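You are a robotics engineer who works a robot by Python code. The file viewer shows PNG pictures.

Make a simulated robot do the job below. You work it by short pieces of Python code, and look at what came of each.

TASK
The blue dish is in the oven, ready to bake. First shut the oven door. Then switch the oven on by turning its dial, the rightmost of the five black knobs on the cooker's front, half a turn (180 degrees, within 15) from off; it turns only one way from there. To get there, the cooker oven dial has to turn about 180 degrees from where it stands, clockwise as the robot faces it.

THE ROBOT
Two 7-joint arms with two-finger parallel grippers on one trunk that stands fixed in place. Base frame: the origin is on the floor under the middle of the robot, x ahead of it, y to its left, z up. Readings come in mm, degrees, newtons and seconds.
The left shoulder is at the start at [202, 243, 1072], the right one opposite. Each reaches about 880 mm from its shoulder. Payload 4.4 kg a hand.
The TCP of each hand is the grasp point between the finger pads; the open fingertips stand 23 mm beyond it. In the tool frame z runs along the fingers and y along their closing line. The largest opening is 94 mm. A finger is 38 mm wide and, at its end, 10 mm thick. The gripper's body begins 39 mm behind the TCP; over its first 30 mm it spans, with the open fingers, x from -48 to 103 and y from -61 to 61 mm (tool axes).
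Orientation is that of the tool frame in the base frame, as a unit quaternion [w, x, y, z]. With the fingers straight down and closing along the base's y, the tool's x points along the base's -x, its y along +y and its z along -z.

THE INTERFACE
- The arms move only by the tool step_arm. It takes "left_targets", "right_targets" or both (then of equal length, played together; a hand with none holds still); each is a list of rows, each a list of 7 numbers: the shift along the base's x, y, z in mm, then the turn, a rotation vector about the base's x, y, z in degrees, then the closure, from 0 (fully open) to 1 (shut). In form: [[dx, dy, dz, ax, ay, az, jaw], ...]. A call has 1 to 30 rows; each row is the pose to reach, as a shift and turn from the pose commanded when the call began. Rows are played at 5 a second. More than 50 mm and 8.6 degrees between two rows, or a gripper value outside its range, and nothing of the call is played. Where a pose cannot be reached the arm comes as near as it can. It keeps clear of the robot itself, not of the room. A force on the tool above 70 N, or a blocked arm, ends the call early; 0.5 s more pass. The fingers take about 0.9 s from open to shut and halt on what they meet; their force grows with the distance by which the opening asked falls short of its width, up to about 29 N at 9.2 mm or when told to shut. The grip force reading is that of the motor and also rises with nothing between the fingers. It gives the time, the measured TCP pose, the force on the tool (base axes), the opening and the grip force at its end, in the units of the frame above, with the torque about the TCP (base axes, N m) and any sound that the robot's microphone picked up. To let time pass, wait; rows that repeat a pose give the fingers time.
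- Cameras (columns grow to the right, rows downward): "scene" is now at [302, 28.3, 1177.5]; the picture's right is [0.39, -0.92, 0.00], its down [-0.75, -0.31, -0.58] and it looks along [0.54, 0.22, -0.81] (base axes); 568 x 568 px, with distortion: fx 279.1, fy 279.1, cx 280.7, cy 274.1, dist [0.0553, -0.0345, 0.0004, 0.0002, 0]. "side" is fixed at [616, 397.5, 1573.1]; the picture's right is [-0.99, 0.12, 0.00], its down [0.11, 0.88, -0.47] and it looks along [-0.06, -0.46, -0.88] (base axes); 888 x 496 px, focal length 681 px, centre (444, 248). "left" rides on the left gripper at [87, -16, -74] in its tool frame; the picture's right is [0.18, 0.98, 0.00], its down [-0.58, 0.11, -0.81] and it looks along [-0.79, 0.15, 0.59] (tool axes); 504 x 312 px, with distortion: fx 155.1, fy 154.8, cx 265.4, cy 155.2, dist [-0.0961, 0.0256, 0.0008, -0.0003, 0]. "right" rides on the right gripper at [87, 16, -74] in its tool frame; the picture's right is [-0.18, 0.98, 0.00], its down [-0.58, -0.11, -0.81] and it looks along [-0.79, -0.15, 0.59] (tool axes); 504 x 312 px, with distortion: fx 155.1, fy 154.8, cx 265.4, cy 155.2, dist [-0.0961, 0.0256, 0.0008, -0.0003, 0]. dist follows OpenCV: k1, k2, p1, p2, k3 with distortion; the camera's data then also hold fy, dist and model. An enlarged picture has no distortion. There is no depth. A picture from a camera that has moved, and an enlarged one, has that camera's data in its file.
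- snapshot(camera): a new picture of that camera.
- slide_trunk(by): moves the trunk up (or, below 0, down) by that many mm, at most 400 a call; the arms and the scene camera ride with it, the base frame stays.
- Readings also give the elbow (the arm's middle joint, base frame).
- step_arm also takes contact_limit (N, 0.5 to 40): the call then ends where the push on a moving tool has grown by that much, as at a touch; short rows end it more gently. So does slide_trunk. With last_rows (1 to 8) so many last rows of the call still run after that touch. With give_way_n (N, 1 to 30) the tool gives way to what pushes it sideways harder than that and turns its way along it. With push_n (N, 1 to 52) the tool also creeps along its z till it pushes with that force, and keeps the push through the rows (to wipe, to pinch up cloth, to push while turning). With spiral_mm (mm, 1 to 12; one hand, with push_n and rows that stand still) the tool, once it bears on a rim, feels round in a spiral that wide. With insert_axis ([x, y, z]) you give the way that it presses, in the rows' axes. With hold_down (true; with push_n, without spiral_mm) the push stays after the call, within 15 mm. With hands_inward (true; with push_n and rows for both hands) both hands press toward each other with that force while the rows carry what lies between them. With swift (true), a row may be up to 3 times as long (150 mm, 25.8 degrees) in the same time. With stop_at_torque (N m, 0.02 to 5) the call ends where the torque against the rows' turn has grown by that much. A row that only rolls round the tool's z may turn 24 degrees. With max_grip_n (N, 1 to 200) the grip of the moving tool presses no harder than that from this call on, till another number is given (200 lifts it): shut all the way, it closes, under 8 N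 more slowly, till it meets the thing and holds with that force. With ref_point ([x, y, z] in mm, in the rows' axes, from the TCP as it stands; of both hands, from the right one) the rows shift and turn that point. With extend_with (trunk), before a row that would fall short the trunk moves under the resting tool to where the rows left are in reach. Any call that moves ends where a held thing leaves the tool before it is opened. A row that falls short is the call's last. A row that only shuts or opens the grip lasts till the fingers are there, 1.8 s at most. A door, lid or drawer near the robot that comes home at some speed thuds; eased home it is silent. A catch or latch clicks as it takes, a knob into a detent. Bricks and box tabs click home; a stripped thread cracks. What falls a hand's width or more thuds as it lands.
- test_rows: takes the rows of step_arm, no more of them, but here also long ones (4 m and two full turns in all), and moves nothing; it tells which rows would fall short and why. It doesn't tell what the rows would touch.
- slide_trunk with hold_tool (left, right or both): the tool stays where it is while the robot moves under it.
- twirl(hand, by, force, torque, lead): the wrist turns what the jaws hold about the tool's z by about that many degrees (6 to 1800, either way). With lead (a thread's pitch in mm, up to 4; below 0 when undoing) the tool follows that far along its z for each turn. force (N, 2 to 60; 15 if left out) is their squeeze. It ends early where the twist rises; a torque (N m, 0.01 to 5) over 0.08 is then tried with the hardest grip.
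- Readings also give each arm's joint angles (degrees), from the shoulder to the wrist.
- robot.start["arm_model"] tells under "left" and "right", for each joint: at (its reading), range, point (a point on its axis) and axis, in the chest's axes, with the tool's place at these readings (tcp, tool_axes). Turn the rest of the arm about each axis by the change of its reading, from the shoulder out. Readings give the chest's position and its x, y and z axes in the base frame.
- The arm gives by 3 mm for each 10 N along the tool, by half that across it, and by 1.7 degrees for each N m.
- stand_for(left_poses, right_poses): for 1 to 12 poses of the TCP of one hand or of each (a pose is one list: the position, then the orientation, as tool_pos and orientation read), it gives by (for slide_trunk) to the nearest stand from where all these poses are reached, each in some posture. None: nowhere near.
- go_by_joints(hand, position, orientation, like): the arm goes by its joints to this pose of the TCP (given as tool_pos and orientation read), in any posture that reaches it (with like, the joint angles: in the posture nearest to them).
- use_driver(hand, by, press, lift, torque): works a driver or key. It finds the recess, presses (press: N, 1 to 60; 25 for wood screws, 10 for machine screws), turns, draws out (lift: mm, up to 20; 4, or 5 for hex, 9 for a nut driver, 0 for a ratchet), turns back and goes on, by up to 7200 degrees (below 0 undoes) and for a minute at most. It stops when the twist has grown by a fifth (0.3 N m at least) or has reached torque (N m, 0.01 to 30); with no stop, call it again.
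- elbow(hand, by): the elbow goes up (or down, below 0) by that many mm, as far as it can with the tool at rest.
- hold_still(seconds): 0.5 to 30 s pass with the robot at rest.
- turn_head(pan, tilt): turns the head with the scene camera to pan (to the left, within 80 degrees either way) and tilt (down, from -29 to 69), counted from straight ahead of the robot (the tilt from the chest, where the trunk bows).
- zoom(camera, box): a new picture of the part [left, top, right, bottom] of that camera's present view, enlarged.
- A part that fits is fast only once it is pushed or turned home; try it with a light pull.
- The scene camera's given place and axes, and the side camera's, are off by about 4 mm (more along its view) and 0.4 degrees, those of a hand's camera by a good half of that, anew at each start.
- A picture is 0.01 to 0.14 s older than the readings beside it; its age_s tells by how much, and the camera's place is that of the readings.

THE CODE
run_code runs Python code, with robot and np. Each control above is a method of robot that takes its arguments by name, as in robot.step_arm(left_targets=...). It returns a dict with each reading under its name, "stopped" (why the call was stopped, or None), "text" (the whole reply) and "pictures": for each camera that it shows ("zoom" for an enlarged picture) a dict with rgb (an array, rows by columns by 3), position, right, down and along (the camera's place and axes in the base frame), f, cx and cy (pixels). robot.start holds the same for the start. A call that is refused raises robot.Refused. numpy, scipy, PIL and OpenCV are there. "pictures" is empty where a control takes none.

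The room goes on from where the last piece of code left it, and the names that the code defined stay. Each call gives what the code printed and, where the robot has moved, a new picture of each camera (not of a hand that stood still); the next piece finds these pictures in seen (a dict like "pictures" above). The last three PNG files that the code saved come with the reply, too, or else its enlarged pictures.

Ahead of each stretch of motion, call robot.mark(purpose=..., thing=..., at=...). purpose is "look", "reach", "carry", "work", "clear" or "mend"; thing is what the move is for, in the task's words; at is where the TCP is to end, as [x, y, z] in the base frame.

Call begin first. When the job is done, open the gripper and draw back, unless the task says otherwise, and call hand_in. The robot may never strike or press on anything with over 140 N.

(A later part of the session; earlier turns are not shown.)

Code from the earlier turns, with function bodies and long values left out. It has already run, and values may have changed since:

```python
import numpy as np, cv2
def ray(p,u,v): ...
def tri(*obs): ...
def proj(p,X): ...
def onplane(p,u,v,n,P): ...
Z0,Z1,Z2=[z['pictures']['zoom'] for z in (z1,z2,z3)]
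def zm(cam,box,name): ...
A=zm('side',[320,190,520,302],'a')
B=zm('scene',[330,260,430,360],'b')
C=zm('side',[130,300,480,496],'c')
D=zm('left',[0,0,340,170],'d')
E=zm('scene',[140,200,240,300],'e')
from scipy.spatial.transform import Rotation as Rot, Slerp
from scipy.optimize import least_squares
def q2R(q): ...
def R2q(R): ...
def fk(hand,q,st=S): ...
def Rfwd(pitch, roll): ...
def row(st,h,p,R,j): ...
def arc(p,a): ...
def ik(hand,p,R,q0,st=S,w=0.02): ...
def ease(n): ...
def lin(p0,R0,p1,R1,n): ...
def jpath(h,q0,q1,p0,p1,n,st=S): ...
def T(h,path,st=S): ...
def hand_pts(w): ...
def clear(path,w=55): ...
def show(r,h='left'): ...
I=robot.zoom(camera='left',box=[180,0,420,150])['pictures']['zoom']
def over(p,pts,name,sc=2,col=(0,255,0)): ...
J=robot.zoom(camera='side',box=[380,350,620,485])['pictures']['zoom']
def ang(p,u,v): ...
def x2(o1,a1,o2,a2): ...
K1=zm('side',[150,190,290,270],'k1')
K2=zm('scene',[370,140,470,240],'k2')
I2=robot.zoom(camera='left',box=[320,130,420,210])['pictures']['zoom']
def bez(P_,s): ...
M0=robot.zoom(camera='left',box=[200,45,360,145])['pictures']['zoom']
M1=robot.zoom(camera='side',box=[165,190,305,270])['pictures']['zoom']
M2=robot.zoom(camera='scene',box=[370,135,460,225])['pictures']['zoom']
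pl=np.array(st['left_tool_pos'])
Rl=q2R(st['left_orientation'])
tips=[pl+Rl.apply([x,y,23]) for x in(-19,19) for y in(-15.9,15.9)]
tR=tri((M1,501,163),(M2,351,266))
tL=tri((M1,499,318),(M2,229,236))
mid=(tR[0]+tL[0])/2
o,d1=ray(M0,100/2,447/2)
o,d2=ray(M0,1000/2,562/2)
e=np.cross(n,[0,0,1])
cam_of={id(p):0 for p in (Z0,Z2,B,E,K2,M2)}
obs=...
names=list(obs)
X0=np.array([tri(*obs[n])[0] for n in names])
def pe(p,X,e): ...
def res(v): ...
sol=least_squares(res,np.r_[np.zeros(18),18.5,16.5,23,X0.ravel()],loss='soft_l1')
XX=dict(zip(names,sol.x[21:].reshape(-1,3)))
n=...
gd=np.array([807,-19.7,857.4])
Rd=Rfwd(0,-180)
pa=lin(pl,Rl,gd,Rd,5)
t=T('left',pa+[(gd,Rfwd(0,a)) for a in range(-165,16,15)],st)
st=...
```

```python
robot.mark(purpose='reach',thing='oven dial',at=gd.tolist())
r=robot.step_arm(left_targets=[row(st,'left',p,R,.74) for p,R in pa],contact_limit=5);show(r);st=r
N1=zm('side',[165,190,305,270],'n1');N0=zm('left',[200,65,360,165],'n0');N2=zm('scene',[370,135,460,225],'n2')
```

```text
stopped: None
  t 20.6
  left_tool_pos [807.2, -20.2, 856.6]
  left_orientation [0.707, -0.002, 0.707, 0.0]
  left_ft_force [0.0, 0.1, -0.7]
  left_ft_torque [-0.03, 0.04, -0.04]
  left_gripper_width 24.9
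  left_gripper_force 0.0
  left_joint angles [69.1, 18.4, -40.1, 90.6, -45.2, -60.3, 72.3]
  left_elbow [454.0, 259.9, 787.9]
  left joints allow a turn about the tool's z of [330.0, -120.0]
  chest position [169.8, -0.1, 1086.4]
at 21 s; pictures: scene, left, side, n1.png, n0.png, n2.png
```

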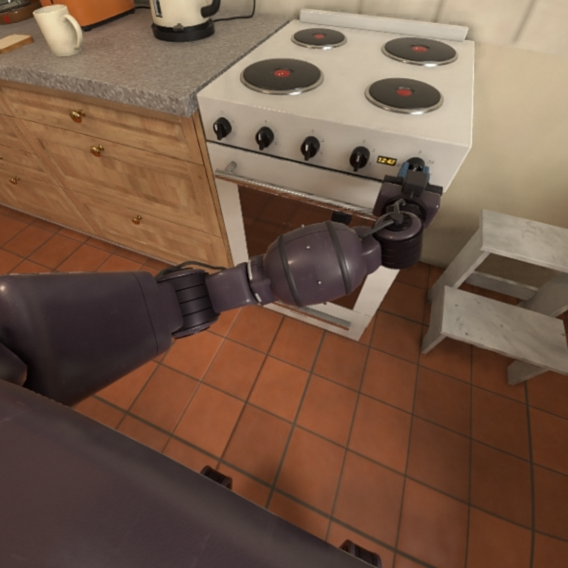

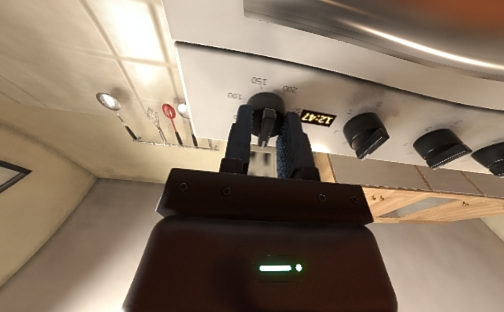

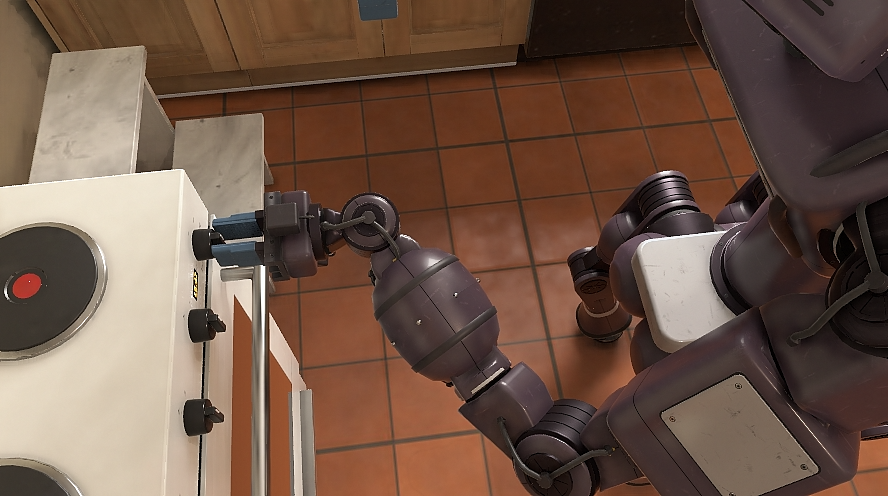

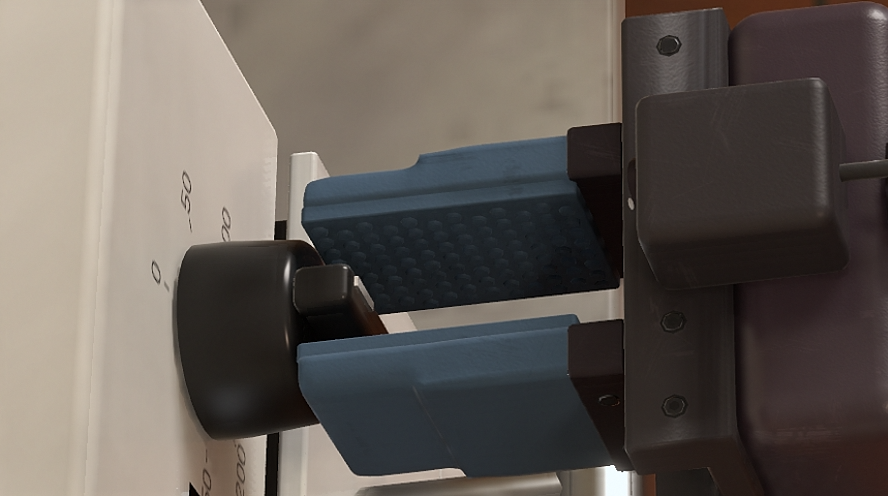

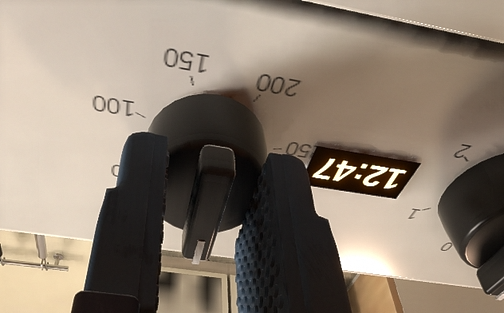

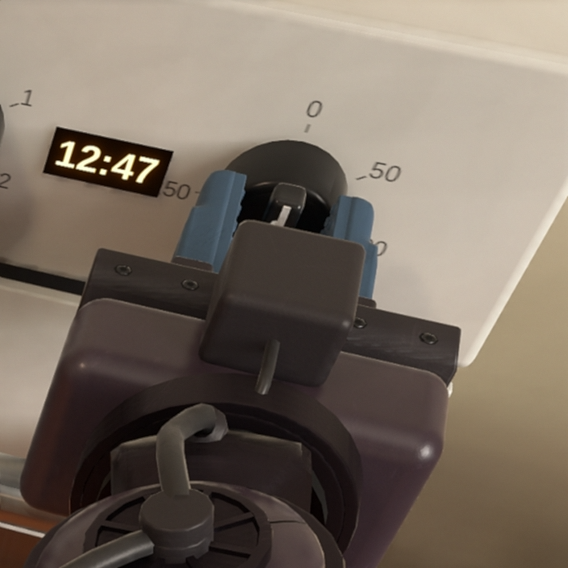

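```python
robot.mark(purpose='work',thing='oven dial',at=gd.tolist())
r=robot.step_arm(left_targets=[[0,0.3,0.5,0,0,0,1]]);show(r);st=r
rows=[[0,0,0,float(180*s),0,0,1] for s in ease(18)]
print(np.diff([0]+[x[3] for x in rows]));print(robot.test_rows(left_targets=rows)['text'])
N1=zm('side',[165,190,305,270],'n1')
```

```text
stopped: None
  t 21.4
  left_tool_pos [807.7, -19.6, 857.9]
  left_orientation [0.707, 0.0, 0.707, -0.001]
  left_ft_force [0.1, -2.5, 0.7]
  left_ft_torque [0.02, -0.01, -0.08]
  left_gripper_width 9.0
  left_gripper_force 28.6
  left_joint angles [69.1, 18.4, -40.0, 90.9, -45.1, -60.3, 72.0]
  left_elbow [453.4, 262.3, 790.7]
  left joints allow a turn about the tool's z of [330.0, -120.0]
  chest position [169.7, -0.3, 1086.5]
[ 5.8  7.3  8.6  9.7 10.6 11.4 11.9 12.3 12.5 12.5 12.3 11.9 11.4 10.6  9.7  8.6  7.3  5.8]
every row is in reach
at 21 s; pictures: scene, left, side, n1.png
```

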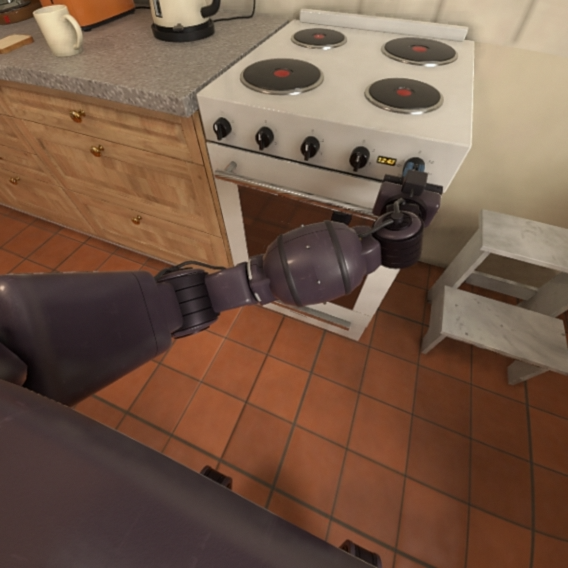

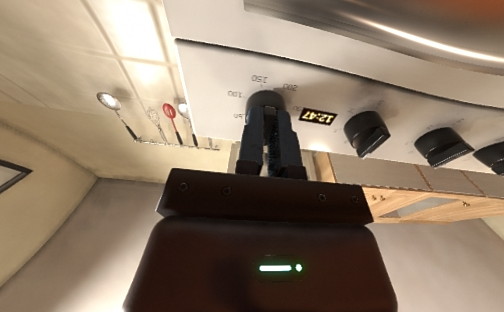

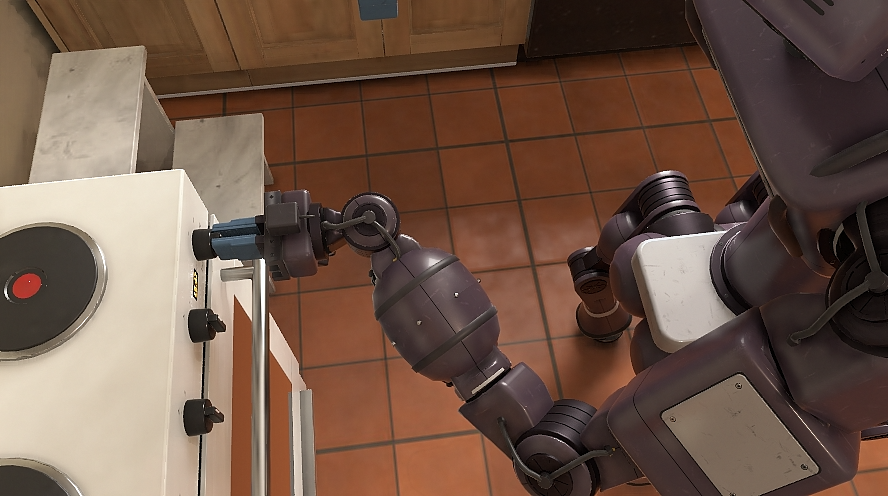

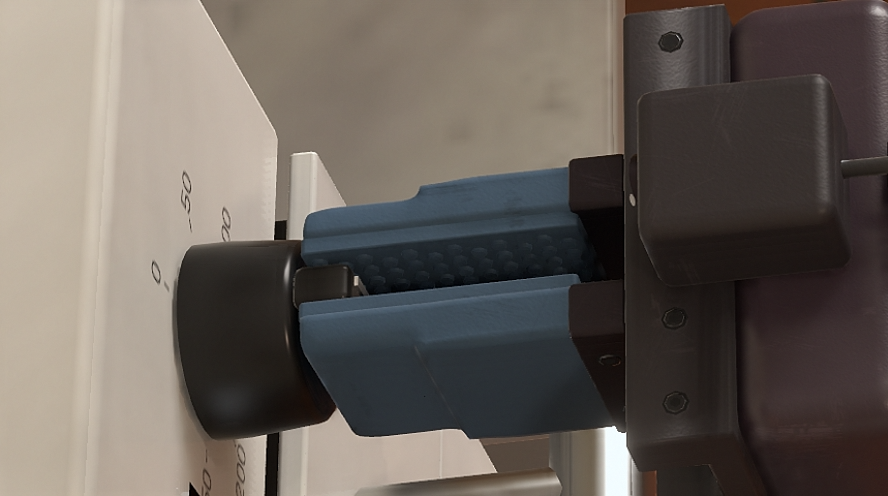

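```python
Rs=q2R(st['left_orientation'])
rows=[[0,0,0,float(180*s),0,0,1] for s in ease(20)]
r=robot.step_arm(left_targets=rows,stop_at_torque=0.7);print(r['text']);st=r
print((q2R(st['left_orientation'])*Rs.inv()).as_rotvec(degrees=True))
N1=zm('side',[165,190,305,270],'n1');N0=zm('left',[200,65,360,165],'n0')
```

```text
t: 25.7
left_tool_pos: [806.1, -20.6, 856.1]
left_orientation: [0.0, 0.707, 0.001, 0.707]
left_ft_force: [2.2, -3.8, 0.1]
left_ft_torque: [-0.01, 0.0, 0.01]
left_gripper_width: 9.0
left_gripper_force: 29.4
left_joint angles: [103.0, 35.5, -90.1, 91.6, -18.4, -83.4, -69.9]
left_elbow: [574.4, 296.9, 980.0]
right_tool_pos: [609.9, -200.6, 1086.5]
right_orientation: [0.0, 0.0, 1.0, 0.0]
right_ft_force: [-0.6, 1.1, 0.0]
right_ft_torque: [-0.01, -0.03, 0.03]
right_gripper_width: 93.8
right_gripper_force: 0.1
right_joint angles: [102.4, 70.3, -36.0, 118.2, 103.6, -115.2, 74.5]
right_elbow: [496.4, -490.8, 1096.4]
left joints allow a turn about the tool's z of: [150.0, -300.0]
trunk travel left (down, up): [-95.0, 293.0]
chest position: [169.9, -0.3, 1086.6]
chest axes: [[0.8423, 0.0001, -0.539], [0.0, 1.0, 0.0002], [0.539, -0.0002, 0.8423]]
head pan, tilt: [22.7, 54.5]
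[180.   0.   0.]
at 26 s; pictures: scene, left, side, n1.png, n0.png
```

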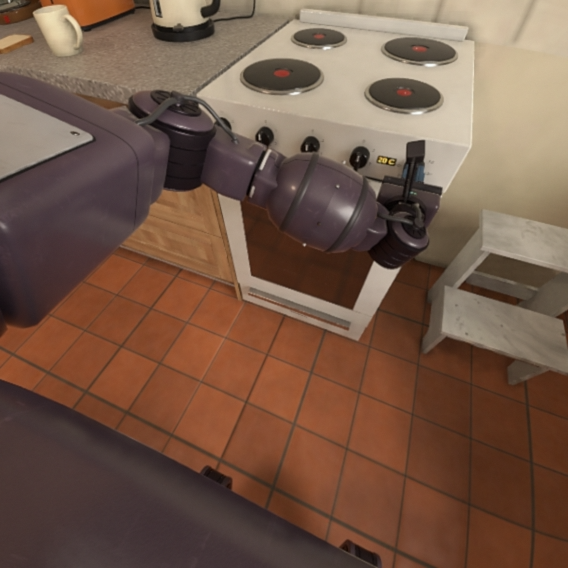

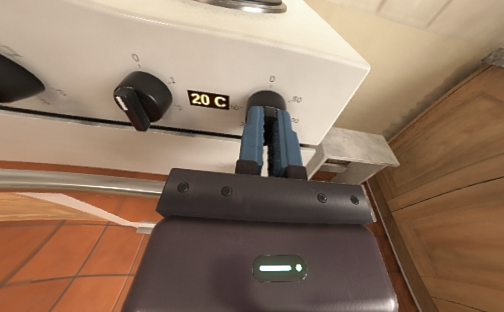

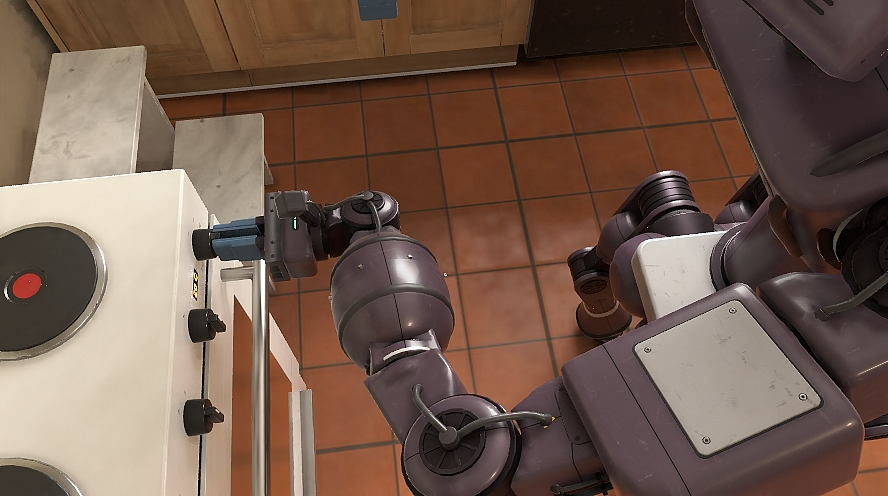

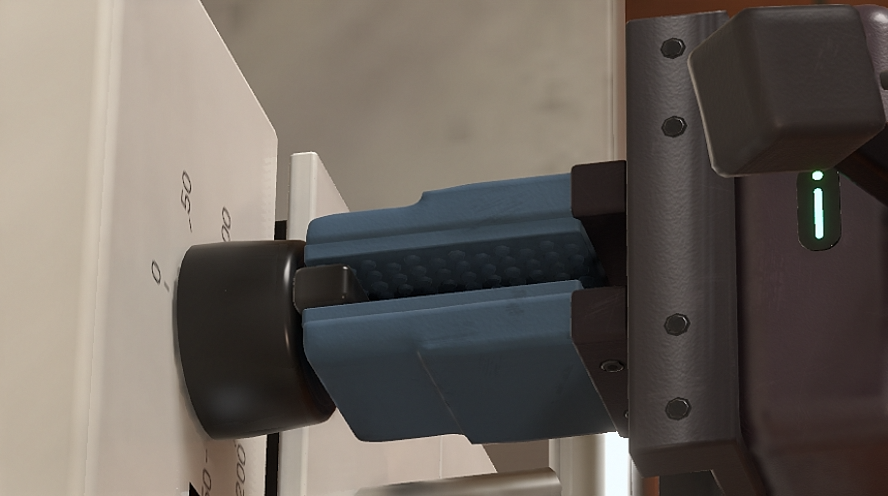

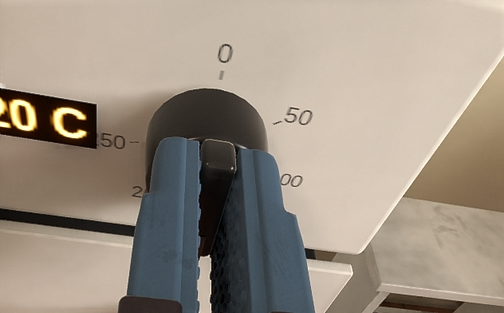

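```python
rows=[[0,0,0,0,0,0,.68],[-12,0,0,0,0,0,.6],[-35,0,0,0,0,0,.4],[-65,5,0,0,0,0,.2],[-92,14,0,0,0,0,0],[-110,22,0,0,0,0,0],[-118,26,0,0,0,0,0]]
t=robot.test_rows(left_targets=rows)['text'];print(t)
if t.startswith('every'):
    robot.mark(purpose='clear',thing='oven dial',at=[688,6,857])
    r=robot.step_arm(left_targets=rows);show(r);st=r
    O1=zm('left',[200,30,360,130],'o1');O2=zm('side',[150,190,290,270],'o2');O3=zm('scene',[180,0,480,300],'o3')
```

```text
every row is in reach
stopped: None
  t 27.9
  left_tool_pos [688.9, 7.8, 857.7]
  left_orientation [0.002, 0.707, -0.002, 0.707]
  left_ft_force [-0.9, 0.1, -0.4]
  left_ft_torque [0.01, 0.02, 0.02]
  left_gripper_width 93.4
  left_gripper_force 0.1
  left_joint angles [99.2, 40.4, -92.7, 113.8, -22.9, -100.6, -73.3]
  left_elbow [561.8, 330.6, 969.3]
  left joints allow a turn about the tool's z of [150.0, -310.0]
  chest position [169.5, -0.1, 1086.7]
at 28 s; pictures: scene, left, side, o1.png, o2.png, o3.png
```

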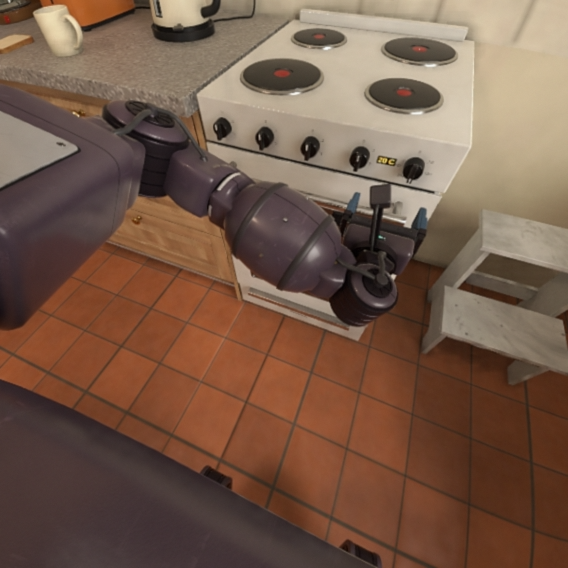

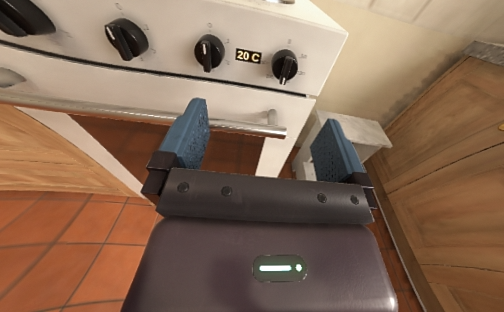

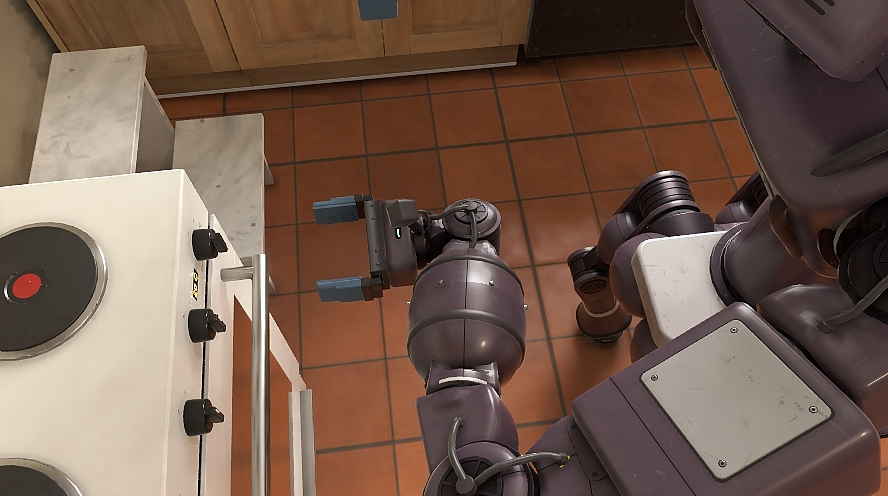

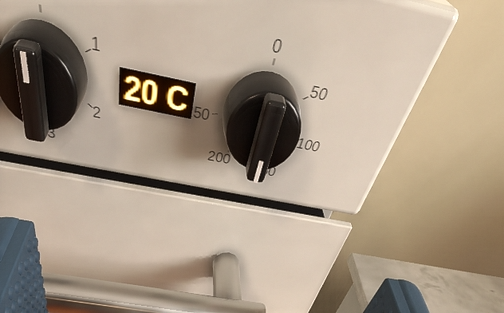

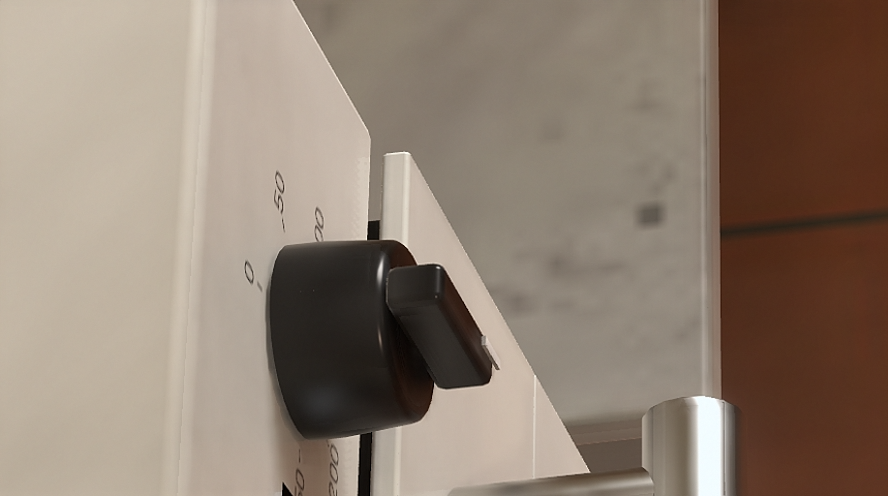

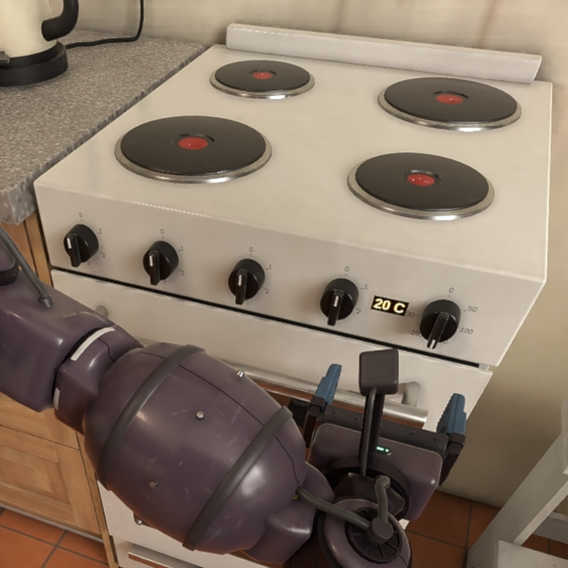

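Request:
hand_in()

```text
Handed in.
```

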